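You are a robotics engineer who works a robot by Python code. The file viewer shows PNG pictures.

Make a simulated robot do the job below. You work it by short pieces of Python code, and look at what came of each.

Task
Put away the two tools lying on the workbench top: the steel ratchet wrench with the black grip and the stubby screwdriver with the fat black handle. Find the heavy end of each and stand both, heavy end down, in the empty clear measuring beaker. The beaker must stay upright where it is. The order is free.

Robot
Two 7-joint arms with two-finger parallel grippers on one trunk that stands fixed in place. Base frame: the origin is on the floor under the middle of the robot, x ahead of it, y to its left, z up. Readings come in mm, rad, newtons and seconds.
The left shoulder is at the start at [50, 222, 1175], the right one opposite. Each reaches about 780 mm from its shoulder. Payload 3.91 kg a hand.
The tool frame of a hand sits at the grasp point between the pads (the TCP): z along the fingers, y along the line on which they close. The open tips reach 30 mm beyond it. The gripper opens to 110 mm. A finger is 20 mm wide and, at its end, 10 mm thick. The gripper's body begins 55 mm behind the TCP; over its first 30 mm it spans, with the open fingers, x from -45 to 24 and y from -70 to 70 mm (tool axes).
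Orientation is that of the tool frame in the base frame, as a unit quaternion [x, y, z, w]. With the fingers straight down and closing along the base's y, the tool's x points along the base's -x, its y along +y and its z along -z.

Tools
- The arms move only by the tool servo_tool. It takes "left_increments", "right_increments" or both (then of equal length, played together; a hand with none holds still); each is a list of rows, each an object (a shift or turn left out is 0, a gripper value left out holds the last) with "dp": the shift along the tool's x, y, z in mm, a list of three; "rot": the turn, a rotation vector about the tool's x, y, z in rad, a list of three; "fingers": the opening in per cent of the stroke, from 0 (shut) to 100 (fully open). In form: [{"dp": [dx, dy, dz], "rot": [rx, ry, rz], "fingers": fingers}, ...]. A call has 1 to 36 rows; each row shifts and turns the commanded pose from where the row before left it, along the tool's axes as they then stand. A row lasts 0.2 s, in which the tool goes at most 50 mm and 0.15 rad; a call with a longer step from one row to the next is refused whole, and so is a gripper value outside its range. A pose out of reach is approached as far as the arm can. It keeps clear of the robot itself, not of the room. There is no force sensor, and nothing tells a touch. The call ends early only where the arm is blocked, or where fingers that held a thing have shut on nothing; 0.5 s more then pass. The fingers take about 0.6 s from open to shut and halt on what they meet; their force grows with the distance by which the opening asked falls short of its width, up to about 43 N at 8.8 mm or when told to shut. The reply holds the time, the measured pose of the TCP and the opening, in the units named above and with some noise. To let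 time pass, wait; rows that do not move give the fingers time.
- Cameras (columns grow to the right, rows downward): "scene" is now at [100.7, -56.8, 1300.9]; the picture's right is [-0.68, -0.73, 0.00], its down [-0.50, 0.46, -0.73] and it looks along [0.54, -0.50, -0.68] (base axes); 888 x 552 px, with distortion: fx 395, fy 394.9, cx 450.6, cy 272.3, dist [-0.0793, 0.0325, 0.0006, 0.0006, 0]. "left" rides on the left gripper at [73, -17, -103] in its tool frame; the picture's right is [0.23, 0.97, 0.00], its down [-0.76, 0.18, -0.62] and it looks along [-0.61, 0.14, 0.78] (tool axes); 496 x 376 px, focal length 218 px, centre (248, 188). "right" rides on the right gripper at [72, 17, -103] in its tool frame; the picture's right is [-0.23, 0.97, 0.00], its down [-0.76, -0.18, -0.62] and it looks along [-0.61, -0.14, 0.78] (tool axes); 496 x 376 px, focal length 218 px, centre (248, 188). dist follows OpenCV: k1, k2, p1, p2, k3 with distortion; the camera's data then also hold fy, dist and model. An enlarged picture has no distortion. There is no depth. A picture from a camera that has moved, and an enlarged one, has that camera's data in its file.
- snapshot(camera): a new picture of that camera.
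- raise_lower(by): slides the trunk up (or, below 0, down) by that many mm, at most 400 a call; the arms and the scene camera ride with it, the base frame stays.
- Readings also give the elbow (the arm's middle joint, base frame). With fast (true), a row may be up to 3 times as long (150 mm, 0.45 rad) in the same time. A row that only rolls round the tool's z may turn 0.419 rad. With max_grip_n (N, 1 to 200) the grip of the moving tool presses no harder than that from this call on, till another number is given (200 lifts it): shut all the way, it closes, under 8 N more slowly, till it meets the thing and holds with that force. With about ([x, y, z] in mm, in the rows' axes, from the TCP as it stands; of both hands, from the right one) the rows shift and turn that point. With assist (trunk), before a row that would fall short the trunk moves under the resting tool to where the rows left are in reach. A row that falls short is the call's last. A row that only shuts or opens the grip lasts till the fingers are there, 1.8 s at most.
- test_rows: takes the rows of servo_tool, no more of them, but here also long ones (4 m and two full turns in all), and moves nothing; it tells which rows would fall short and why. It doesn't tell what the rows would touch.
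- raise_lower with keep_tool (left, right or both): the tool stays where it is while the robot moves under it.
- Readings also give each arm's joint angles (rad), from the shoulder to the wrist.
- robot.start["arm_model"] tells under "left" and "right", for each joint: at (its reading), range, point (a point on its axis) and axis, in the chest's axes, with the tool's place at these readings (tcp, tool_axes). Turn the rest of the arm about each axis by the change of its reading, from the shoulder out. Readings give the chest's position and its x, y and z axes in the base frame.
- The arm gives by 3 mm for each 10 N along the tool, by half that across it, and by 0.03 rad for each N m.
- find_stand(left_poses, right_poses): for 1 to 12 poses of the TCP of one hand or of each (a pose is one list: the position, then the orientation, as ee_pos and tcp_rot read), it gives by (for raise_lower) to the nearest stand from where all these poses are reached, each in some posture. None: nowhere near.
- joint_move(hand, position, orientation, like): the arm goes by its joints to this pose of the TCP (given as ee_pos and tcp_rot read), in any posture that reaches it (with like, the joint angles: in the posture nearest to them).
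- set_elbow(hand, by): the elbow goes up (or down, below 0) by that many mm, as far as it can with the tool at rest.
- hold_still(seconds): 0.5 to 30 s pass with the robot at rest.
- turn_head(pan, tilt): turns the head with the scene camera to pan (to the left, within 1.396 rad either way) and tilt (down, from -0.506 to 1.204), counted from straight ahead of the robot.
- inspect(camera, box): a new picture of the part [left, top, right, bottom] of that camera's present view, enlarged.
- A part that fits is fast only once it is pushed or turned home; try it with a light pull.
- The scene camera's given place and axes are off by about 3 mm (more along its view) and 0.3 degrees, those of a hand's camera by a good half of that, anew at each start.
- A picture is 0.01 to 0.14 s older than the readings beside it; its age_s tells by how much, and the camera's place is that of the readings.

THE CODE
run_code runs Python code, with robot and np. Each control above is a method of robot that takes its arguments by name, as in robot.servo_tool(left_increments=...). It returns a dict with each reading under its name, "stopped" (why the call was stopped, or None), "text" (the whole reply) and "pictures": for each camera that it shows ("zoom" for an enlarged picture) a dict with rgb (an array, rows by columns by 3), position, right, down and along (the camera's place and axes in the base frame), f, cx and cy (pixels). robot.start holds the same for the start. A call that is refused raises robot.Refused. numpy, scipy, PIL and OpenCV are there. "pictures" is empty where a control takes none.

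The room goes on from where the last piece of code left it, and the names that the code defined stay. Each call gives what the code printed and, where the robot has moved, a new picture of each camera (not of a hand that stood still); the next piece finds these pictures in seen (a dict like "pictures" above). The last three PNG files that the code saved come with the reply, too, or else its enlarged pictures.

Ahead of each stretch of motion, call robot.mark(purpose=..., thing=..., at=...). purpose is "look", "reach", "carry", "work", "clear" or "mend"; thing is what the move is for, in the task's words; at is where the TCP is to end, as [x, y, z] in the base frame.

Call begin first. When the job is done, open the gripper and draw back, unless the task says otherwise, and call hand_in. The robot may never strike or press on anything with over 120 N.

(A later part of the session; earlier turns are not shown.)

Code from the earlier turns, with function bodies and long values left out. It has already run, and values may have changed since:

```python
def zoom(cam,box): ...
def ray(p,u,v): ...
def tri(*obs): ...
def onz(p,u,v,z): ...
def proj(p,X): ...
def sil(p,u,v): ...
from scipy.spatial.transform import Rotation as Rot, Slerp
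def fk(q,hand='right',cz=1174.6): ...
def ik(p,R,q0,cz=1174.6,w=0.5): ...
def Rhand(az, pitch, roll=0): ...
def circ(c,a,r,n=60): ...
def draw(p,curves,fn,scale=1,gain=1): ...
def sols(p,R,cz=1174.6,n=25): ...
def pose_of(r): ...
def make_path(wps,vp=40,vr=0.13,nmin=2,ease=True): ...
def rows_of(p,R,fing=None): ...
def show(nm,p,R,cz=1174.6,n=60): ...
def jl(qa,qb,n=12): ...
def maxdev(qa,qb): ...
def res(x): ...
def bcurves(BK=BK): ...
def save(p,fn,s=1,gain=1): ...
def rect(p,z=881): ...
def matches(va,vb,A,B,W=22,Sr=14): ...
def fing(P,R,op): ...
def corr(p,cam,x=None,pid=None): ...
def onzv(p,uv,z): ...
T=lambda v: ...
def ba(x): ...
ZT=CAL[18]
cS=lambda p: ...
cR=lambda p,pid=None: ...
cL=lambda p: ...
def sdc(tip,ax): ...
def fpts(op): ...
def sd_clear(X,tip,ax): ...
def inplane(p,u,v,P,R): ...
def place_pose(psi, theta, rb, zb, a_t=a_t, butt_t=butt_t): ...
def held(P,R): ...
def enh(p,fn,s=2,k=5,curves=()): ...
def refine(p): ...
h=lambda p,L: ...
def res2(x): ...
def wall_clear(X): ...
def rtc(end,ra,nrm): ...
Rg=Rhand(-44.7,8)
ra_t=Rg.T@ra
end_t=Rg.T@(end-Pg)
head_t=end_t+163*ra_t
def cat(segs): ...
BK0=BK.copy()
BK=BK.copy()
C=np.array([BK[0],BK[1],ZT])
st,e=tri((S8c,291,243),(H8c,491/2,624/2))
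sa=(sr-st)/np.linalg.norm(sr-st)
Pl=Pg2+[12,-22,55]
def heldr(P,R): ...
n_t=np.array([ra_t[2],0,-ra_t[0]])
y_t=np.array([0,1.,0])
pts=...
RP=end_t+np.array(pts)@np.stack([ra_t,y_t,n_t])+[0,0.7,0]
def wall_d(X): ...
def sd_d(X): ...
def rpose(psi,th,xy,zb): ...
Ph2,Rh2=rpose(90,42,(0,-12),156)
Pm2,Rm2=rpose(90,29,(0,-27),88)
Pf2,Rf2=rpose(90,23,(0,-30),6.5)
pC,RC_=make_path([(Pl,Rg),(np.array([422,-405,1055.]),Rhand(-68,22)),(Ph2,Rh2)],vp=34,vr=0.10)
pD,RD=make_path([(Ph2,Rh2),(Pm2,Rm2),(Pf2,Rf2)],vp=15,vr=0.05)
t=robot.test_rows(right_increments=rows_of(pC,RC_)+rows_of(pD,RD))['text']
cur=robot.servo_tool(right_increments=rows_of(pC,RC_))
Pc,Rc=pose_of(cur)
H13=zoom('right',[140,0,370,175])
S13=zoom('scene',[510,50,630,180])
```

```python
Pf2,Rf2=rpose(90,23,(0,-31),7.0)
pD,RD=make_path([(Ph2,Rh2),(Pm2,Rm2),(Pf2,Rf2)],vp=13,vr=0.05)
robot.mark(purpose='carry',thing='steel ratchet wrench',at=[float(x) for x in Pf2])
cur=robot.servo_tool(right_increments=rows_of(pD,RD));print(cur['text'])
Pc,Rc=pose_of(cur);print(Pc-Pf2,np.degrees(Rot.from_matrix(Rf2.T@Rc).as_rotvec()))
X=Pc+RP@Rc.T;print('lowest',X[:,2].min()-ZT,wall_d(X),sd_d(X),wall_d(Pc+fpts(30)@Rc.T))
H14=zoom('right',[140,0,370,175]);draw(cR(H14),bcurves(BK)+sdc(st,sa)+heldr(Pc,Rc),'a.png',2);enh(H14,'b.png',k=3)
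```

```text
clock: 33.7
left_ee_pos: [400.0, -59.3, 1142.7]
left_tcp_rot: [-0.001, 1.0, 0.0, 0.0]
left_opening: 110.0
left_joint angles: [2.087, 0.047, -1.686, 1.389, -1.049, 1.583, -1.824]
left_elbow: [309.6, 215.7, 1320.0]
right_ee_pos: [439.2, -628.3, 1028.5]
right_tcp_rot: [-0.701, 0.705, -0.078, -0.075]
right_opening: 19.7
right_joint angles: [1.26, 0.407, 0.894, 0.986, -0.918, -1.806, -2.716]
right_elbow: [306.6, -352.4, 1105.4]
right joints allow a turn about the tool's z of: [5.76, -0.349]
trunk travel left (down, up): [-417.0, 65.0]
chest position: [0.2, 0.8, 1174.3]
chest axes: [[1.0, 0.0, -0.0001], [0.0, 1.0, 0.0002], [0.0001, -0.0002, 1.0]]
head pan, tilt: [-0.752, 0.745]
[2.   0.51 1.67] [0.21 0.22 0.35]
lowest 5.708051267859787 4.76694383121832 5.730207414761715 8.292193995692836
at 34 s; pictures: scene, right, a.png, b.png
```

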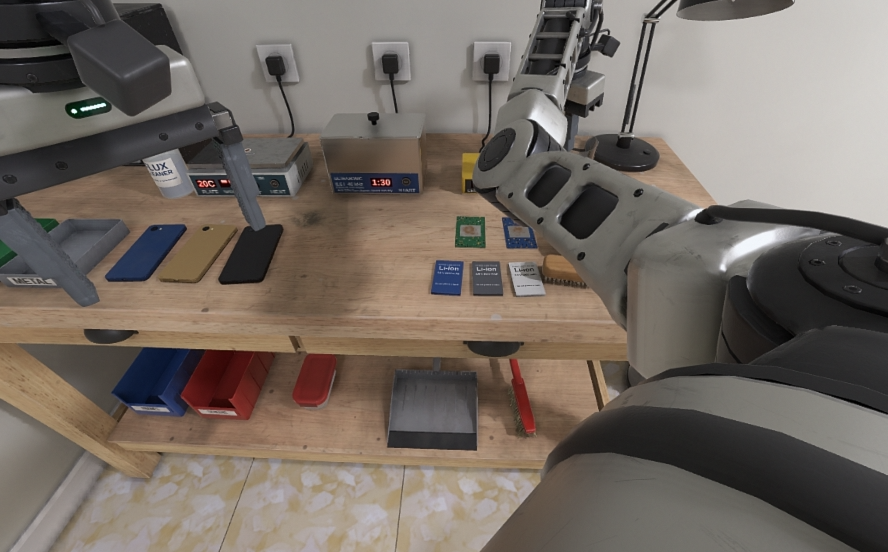

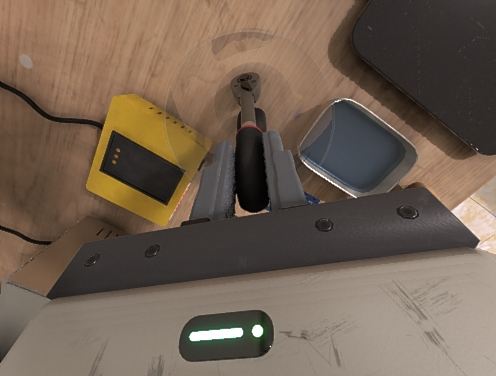

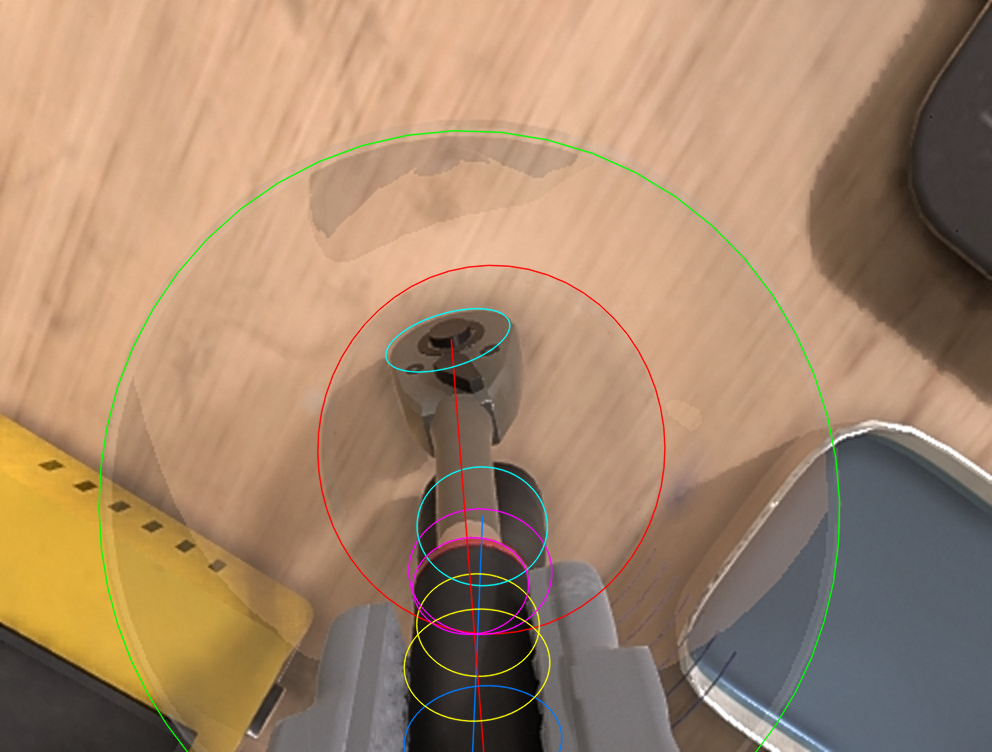

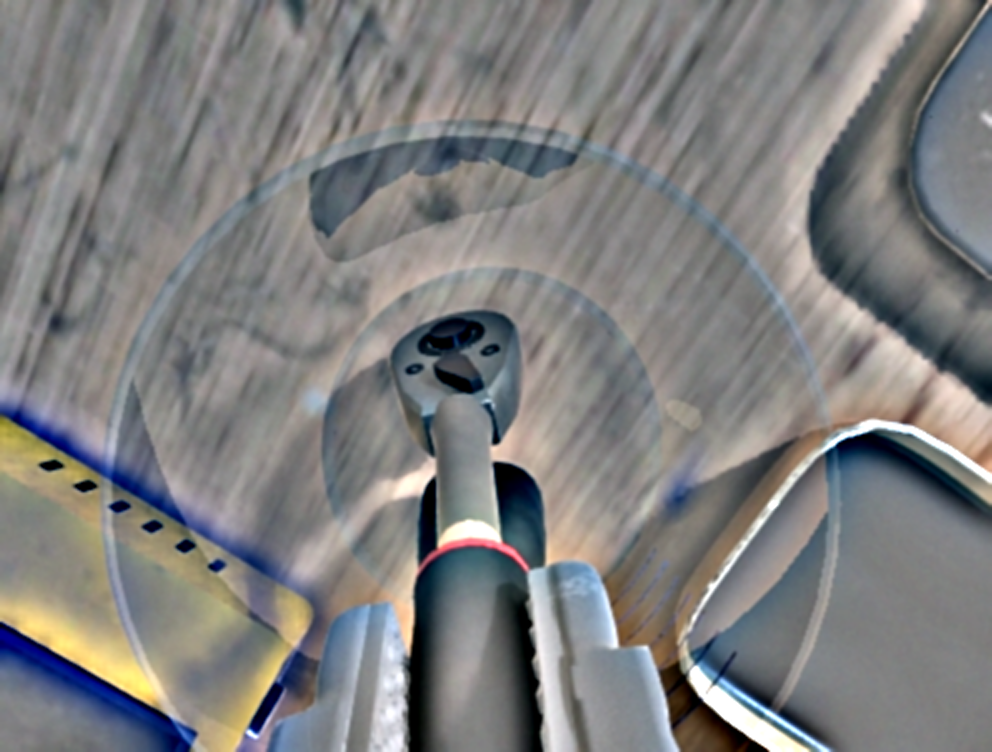

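```python
Pf3,Rf3=rpose(90,24.5,(-1,-31),5.5)
p,R=make_path([(Pf2,Rf2),(Pf3,Rf3)],vp=10,nmin=2)
cur=robot.servo_tool(right_increments=rows_of(p,R));Pc,Rc=pose_of(cur)
X=Pc+RP@Rc.T;cl=wall_d(Pc+fpts(29)@Rc.T);print(Pc-Pf3,'lowest',X[:,2].min()-ZT,wall_d(X),sd_d(X),cl)
assert cl>2
robot.mark(purpose='clear',thing='steel ratchet wrench',at=[430.,-570.,1130.])
cur=robot.servo_tool(right_increments=[{'fingers':26.5}]);print(cur['text'])
Pc,Rc=pose_of(cur)
H15=zoom('right',[140,30,380,220]);draw(cR(H15),bcurves(BK),'a.png',2,1.2)
```

```text
[2.6  0.97 0.34] lowest 2.549588022035664 5.847558827040963 3.515947527273483 3.7353862088963137
clock: 35.4
left_ee_pos: [399.9, -59.1, 1142.7]
left_tcp_rot: [-0.001, 1.0, 0.0, 0.0]
left_opening: 110.0
left_joint angles: [2.087, 0.045, -1.686, 1.389, -1.047, 1.583, -1.824]
left_elbow: [309.6, 215.7, 1320.0]
right_ee_pos: [438.6, -625.2, 1025.7]
right_tcp_rot: [-0.701, 0.703, -0.084, -0.085]
right_opening: 28.9
right_joint angles: [1.246, 0.375, 0.909, 1.026, -0.951, -1.792, -2.73]
right_elbow: [311.4, -346.1, 1098.6]
right joints allow a turn about the tool's z of: [5.76, -0.349]
trunk travel left (down, up): [-417.0, 65.0]
chest position: [-0.2, 0.2, 1173.4]
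chest axes: [[1.0, 0.0, 0.0], [0.0, 1.0, 0.0], [0.0, 0.0, 1.0]]
head pan, tilt: [-0.752, 0.745]
at 35 s; pictures: scene, right, a.png
```

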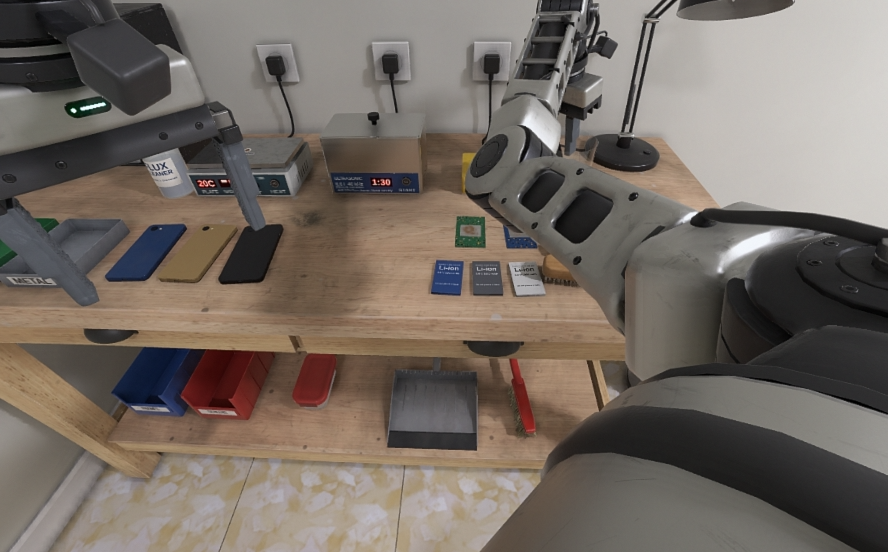

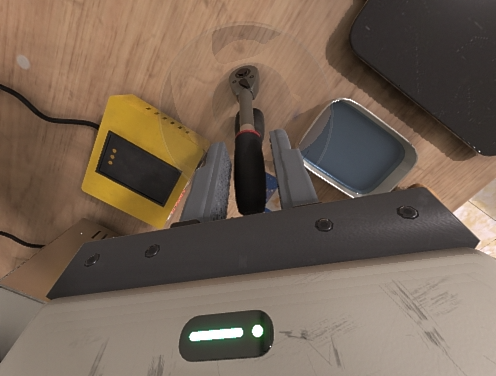

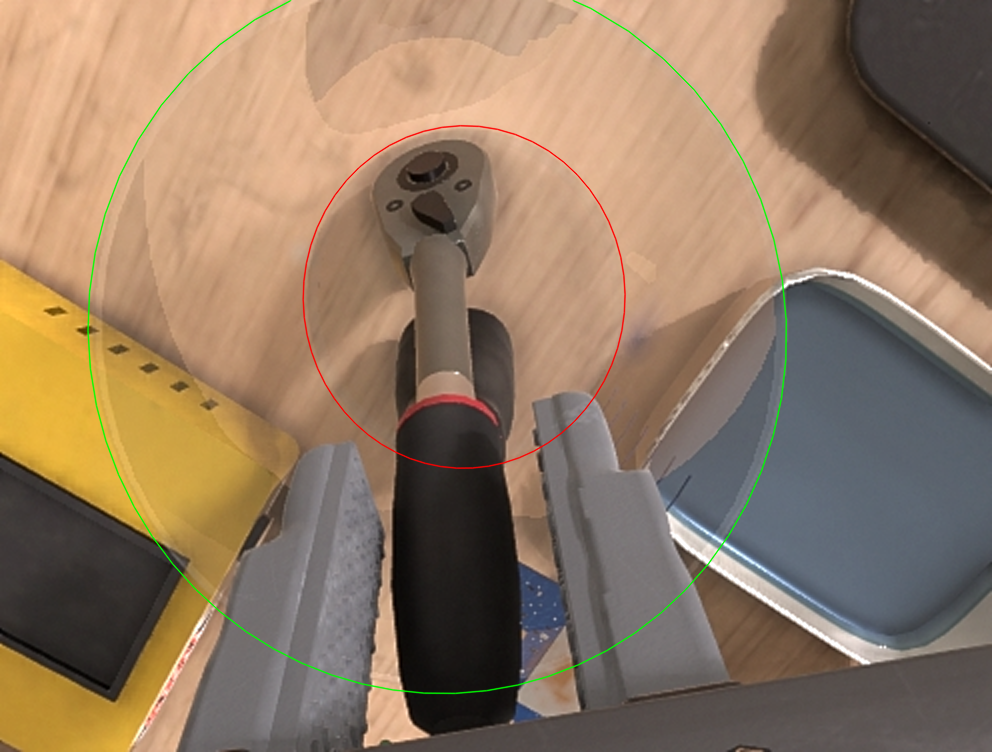

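```python
Pend=np.array([455,-440,1095.]);Rend=Rhand(-70,35)
p,R=make_path([(Pc,Rc),(Pc+[0,1,32],Rc),(Pc+[0,12,66],Rhand(-90,71)),(np.array([443,-560,1108.]),Rhand(-85,58)),(Pend,Rend)],vp=24,vr=0.09)
k=next(i for i in range(len(p)) if p[i][1]>-600)
rows=rows_of(p,R,{k:100})
print([round(wall_d(a+b.apply(fpts(29))),1) for a,b in zip(p,R)])
t=robot.test_rows(right_increments=rows)['text'];print(t);assert 'every row' in t
robot.mark(purpose='clear',thing='steel ratchet wrench',at=[float(x) for x in Pend])
cur=robot.servo_tool(right_increments=rows);print(cur['text'])
S16=zoom('scene',[520,115,620,215]);H16=zoom('right',[250,0,430,150])
draw(cS(S16),bcurves(BK0),'a.png');save(H16,'b.png',2)
```

```text
[np.float64(5.3), np.float64(9.5), np.float64(15.1), np.float64(39.2), np.float64(54.3), np.float64(63.1), np.float64(71.8), np.float64(81.1), np.float64(93.3), np.float64(107.2), np.float64(123.0), np.float64(135.0), np.float64(141.3)]
every row is in reach
clock: 38.3
left_ee_pos: [399.8, -59.2, 1142.9]
left_tcp_rot: [-0.001, 1.0, 0.0, 0.0]
left_opening: 110.0
left_joint angles: [2.086, 0.047, -1.688, 1.393, -1.049, 1.58, -1.822]
left_elbow: [311.9, 216.6, 1321.8]
right_ee_pos: [453.6, -439.9, 1095.2]
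right_tcp_rot: [0.727, -0.509, 0.378, 0.265]
right_opening: 109.7
right_joint angles: [0.747, -0.136, 0.349, 1.962, -1.035, -1.655, -2.878]
right_elbow: [263.2, -187.2, 972.5]
right joints allow a turn about the tool's z of: [1.571, -0.349]
trunk travel left (down, up): [-417.0, 65.0]
chest position: [-0.3, -0.6, 1176.6]
chest axes: [[1.0, 0.0, 0.0001], [0.0, 1.0, 0.0002], [-0.0001, -0.0002, 1.0]]
head pan, tilt: [-0.752, 0.745]
at 38 s; pictures: scene, right, a.png, b.png
```

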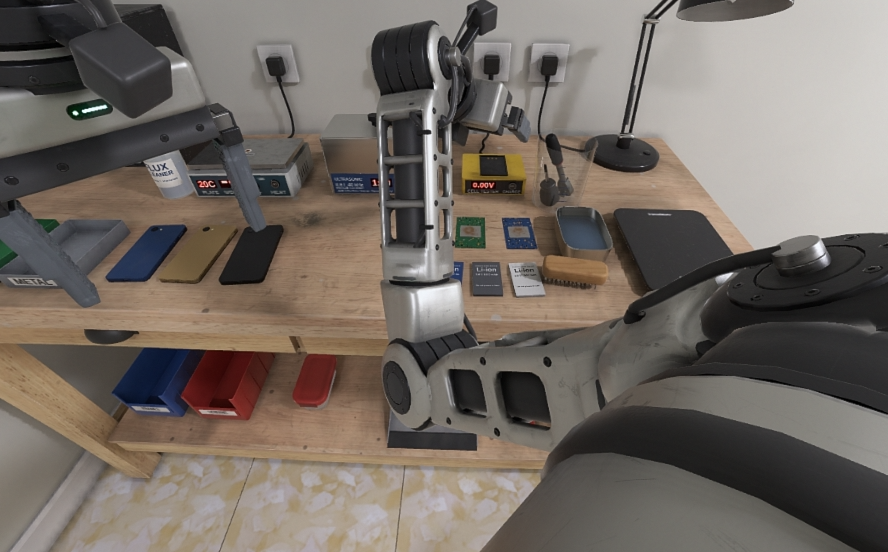

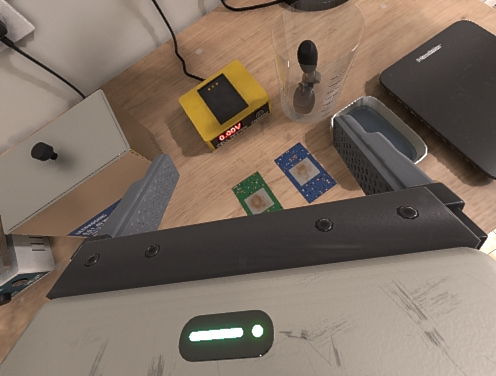

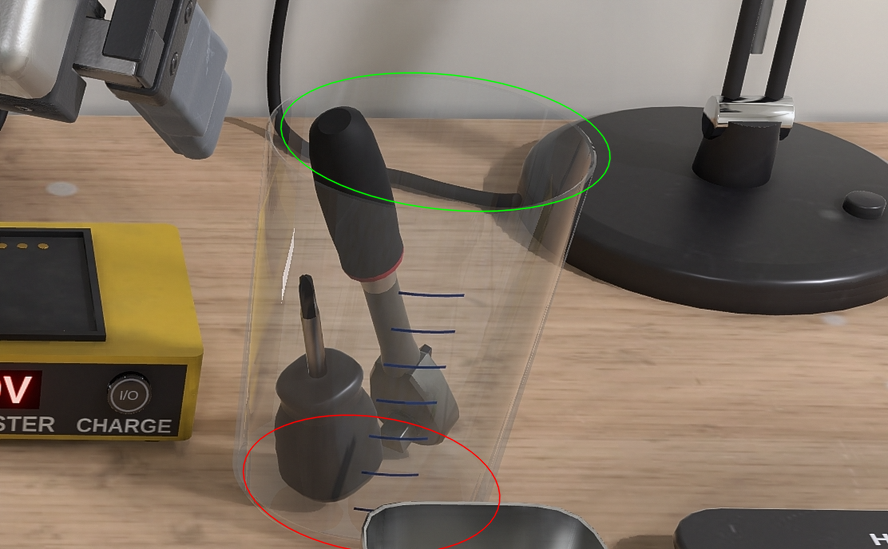

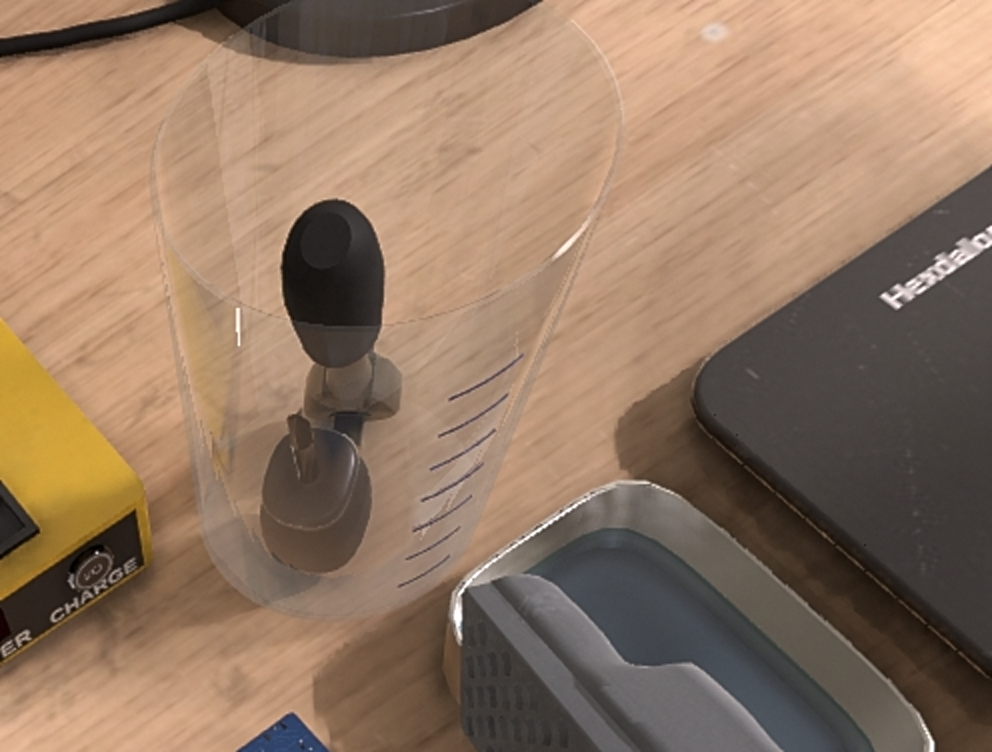

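```python
robot.hold_still(seconds=2)
S17=zoom('scene',[520,115,620,215]);H17=zoom('right',[250,0,430,150])
a,e=tri((cS(S16),334,122),(cR(H16),325/2,239/2));b,e2=tri((cS(S16),401,366),(cR(H16),349/2,383/2))
print('ratchet',a,e,b,e2,np.degrees(np.arccos((a-b)[2]/np.linalg.norm(a-b))))
print('screwdriver tip',tri((cS(S16),306,275),(cR(H16),296/2,415/2)),st)
```

```text
ratchet [ 442.92 -599.95 1028.62] [0.15 0.15] [ 437.74 -661.24  922.54] [0.5 0.5] 30.106041760282093
screwdriver tip (array([ 446.93, -604.78,  974.35]), array([0.42, 0.42])) [ 447.27 -606.02  973.93]
at 40 s; pictures: scene, 120_zoom.png, 121_zoom.png
```

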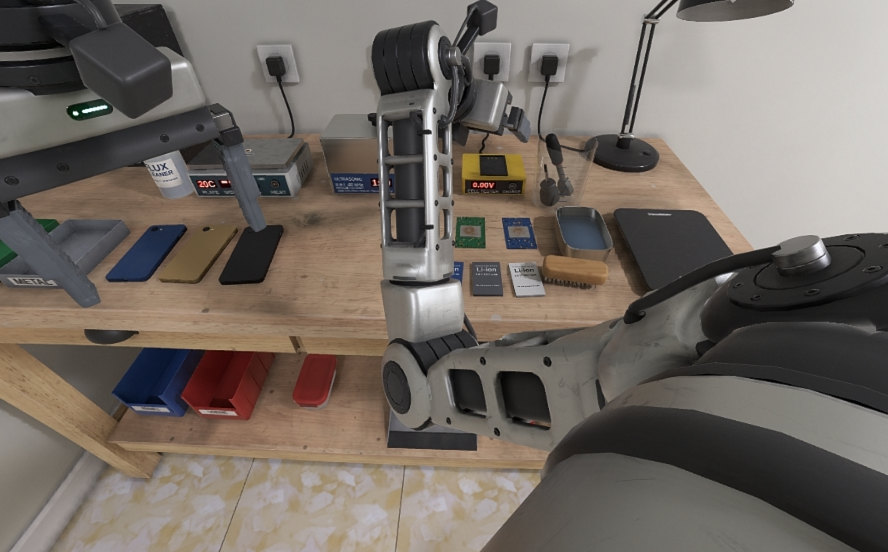

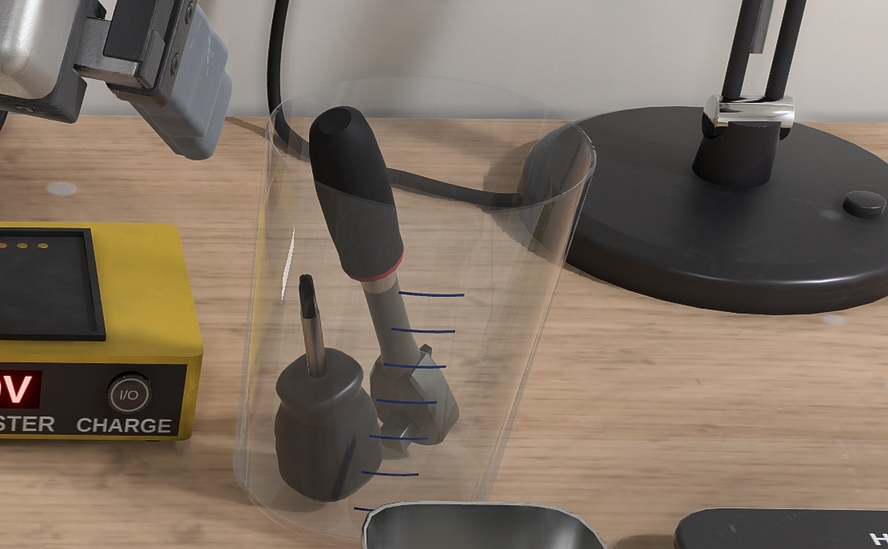

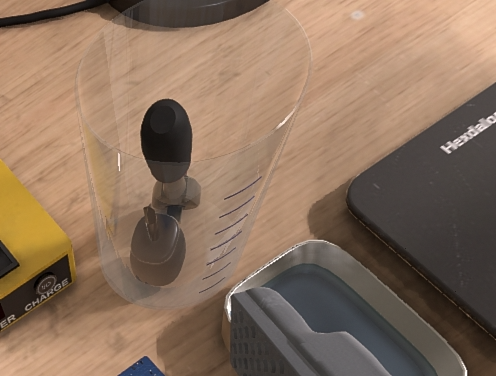

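Request:
hand_in()

```text
Handed in.
```

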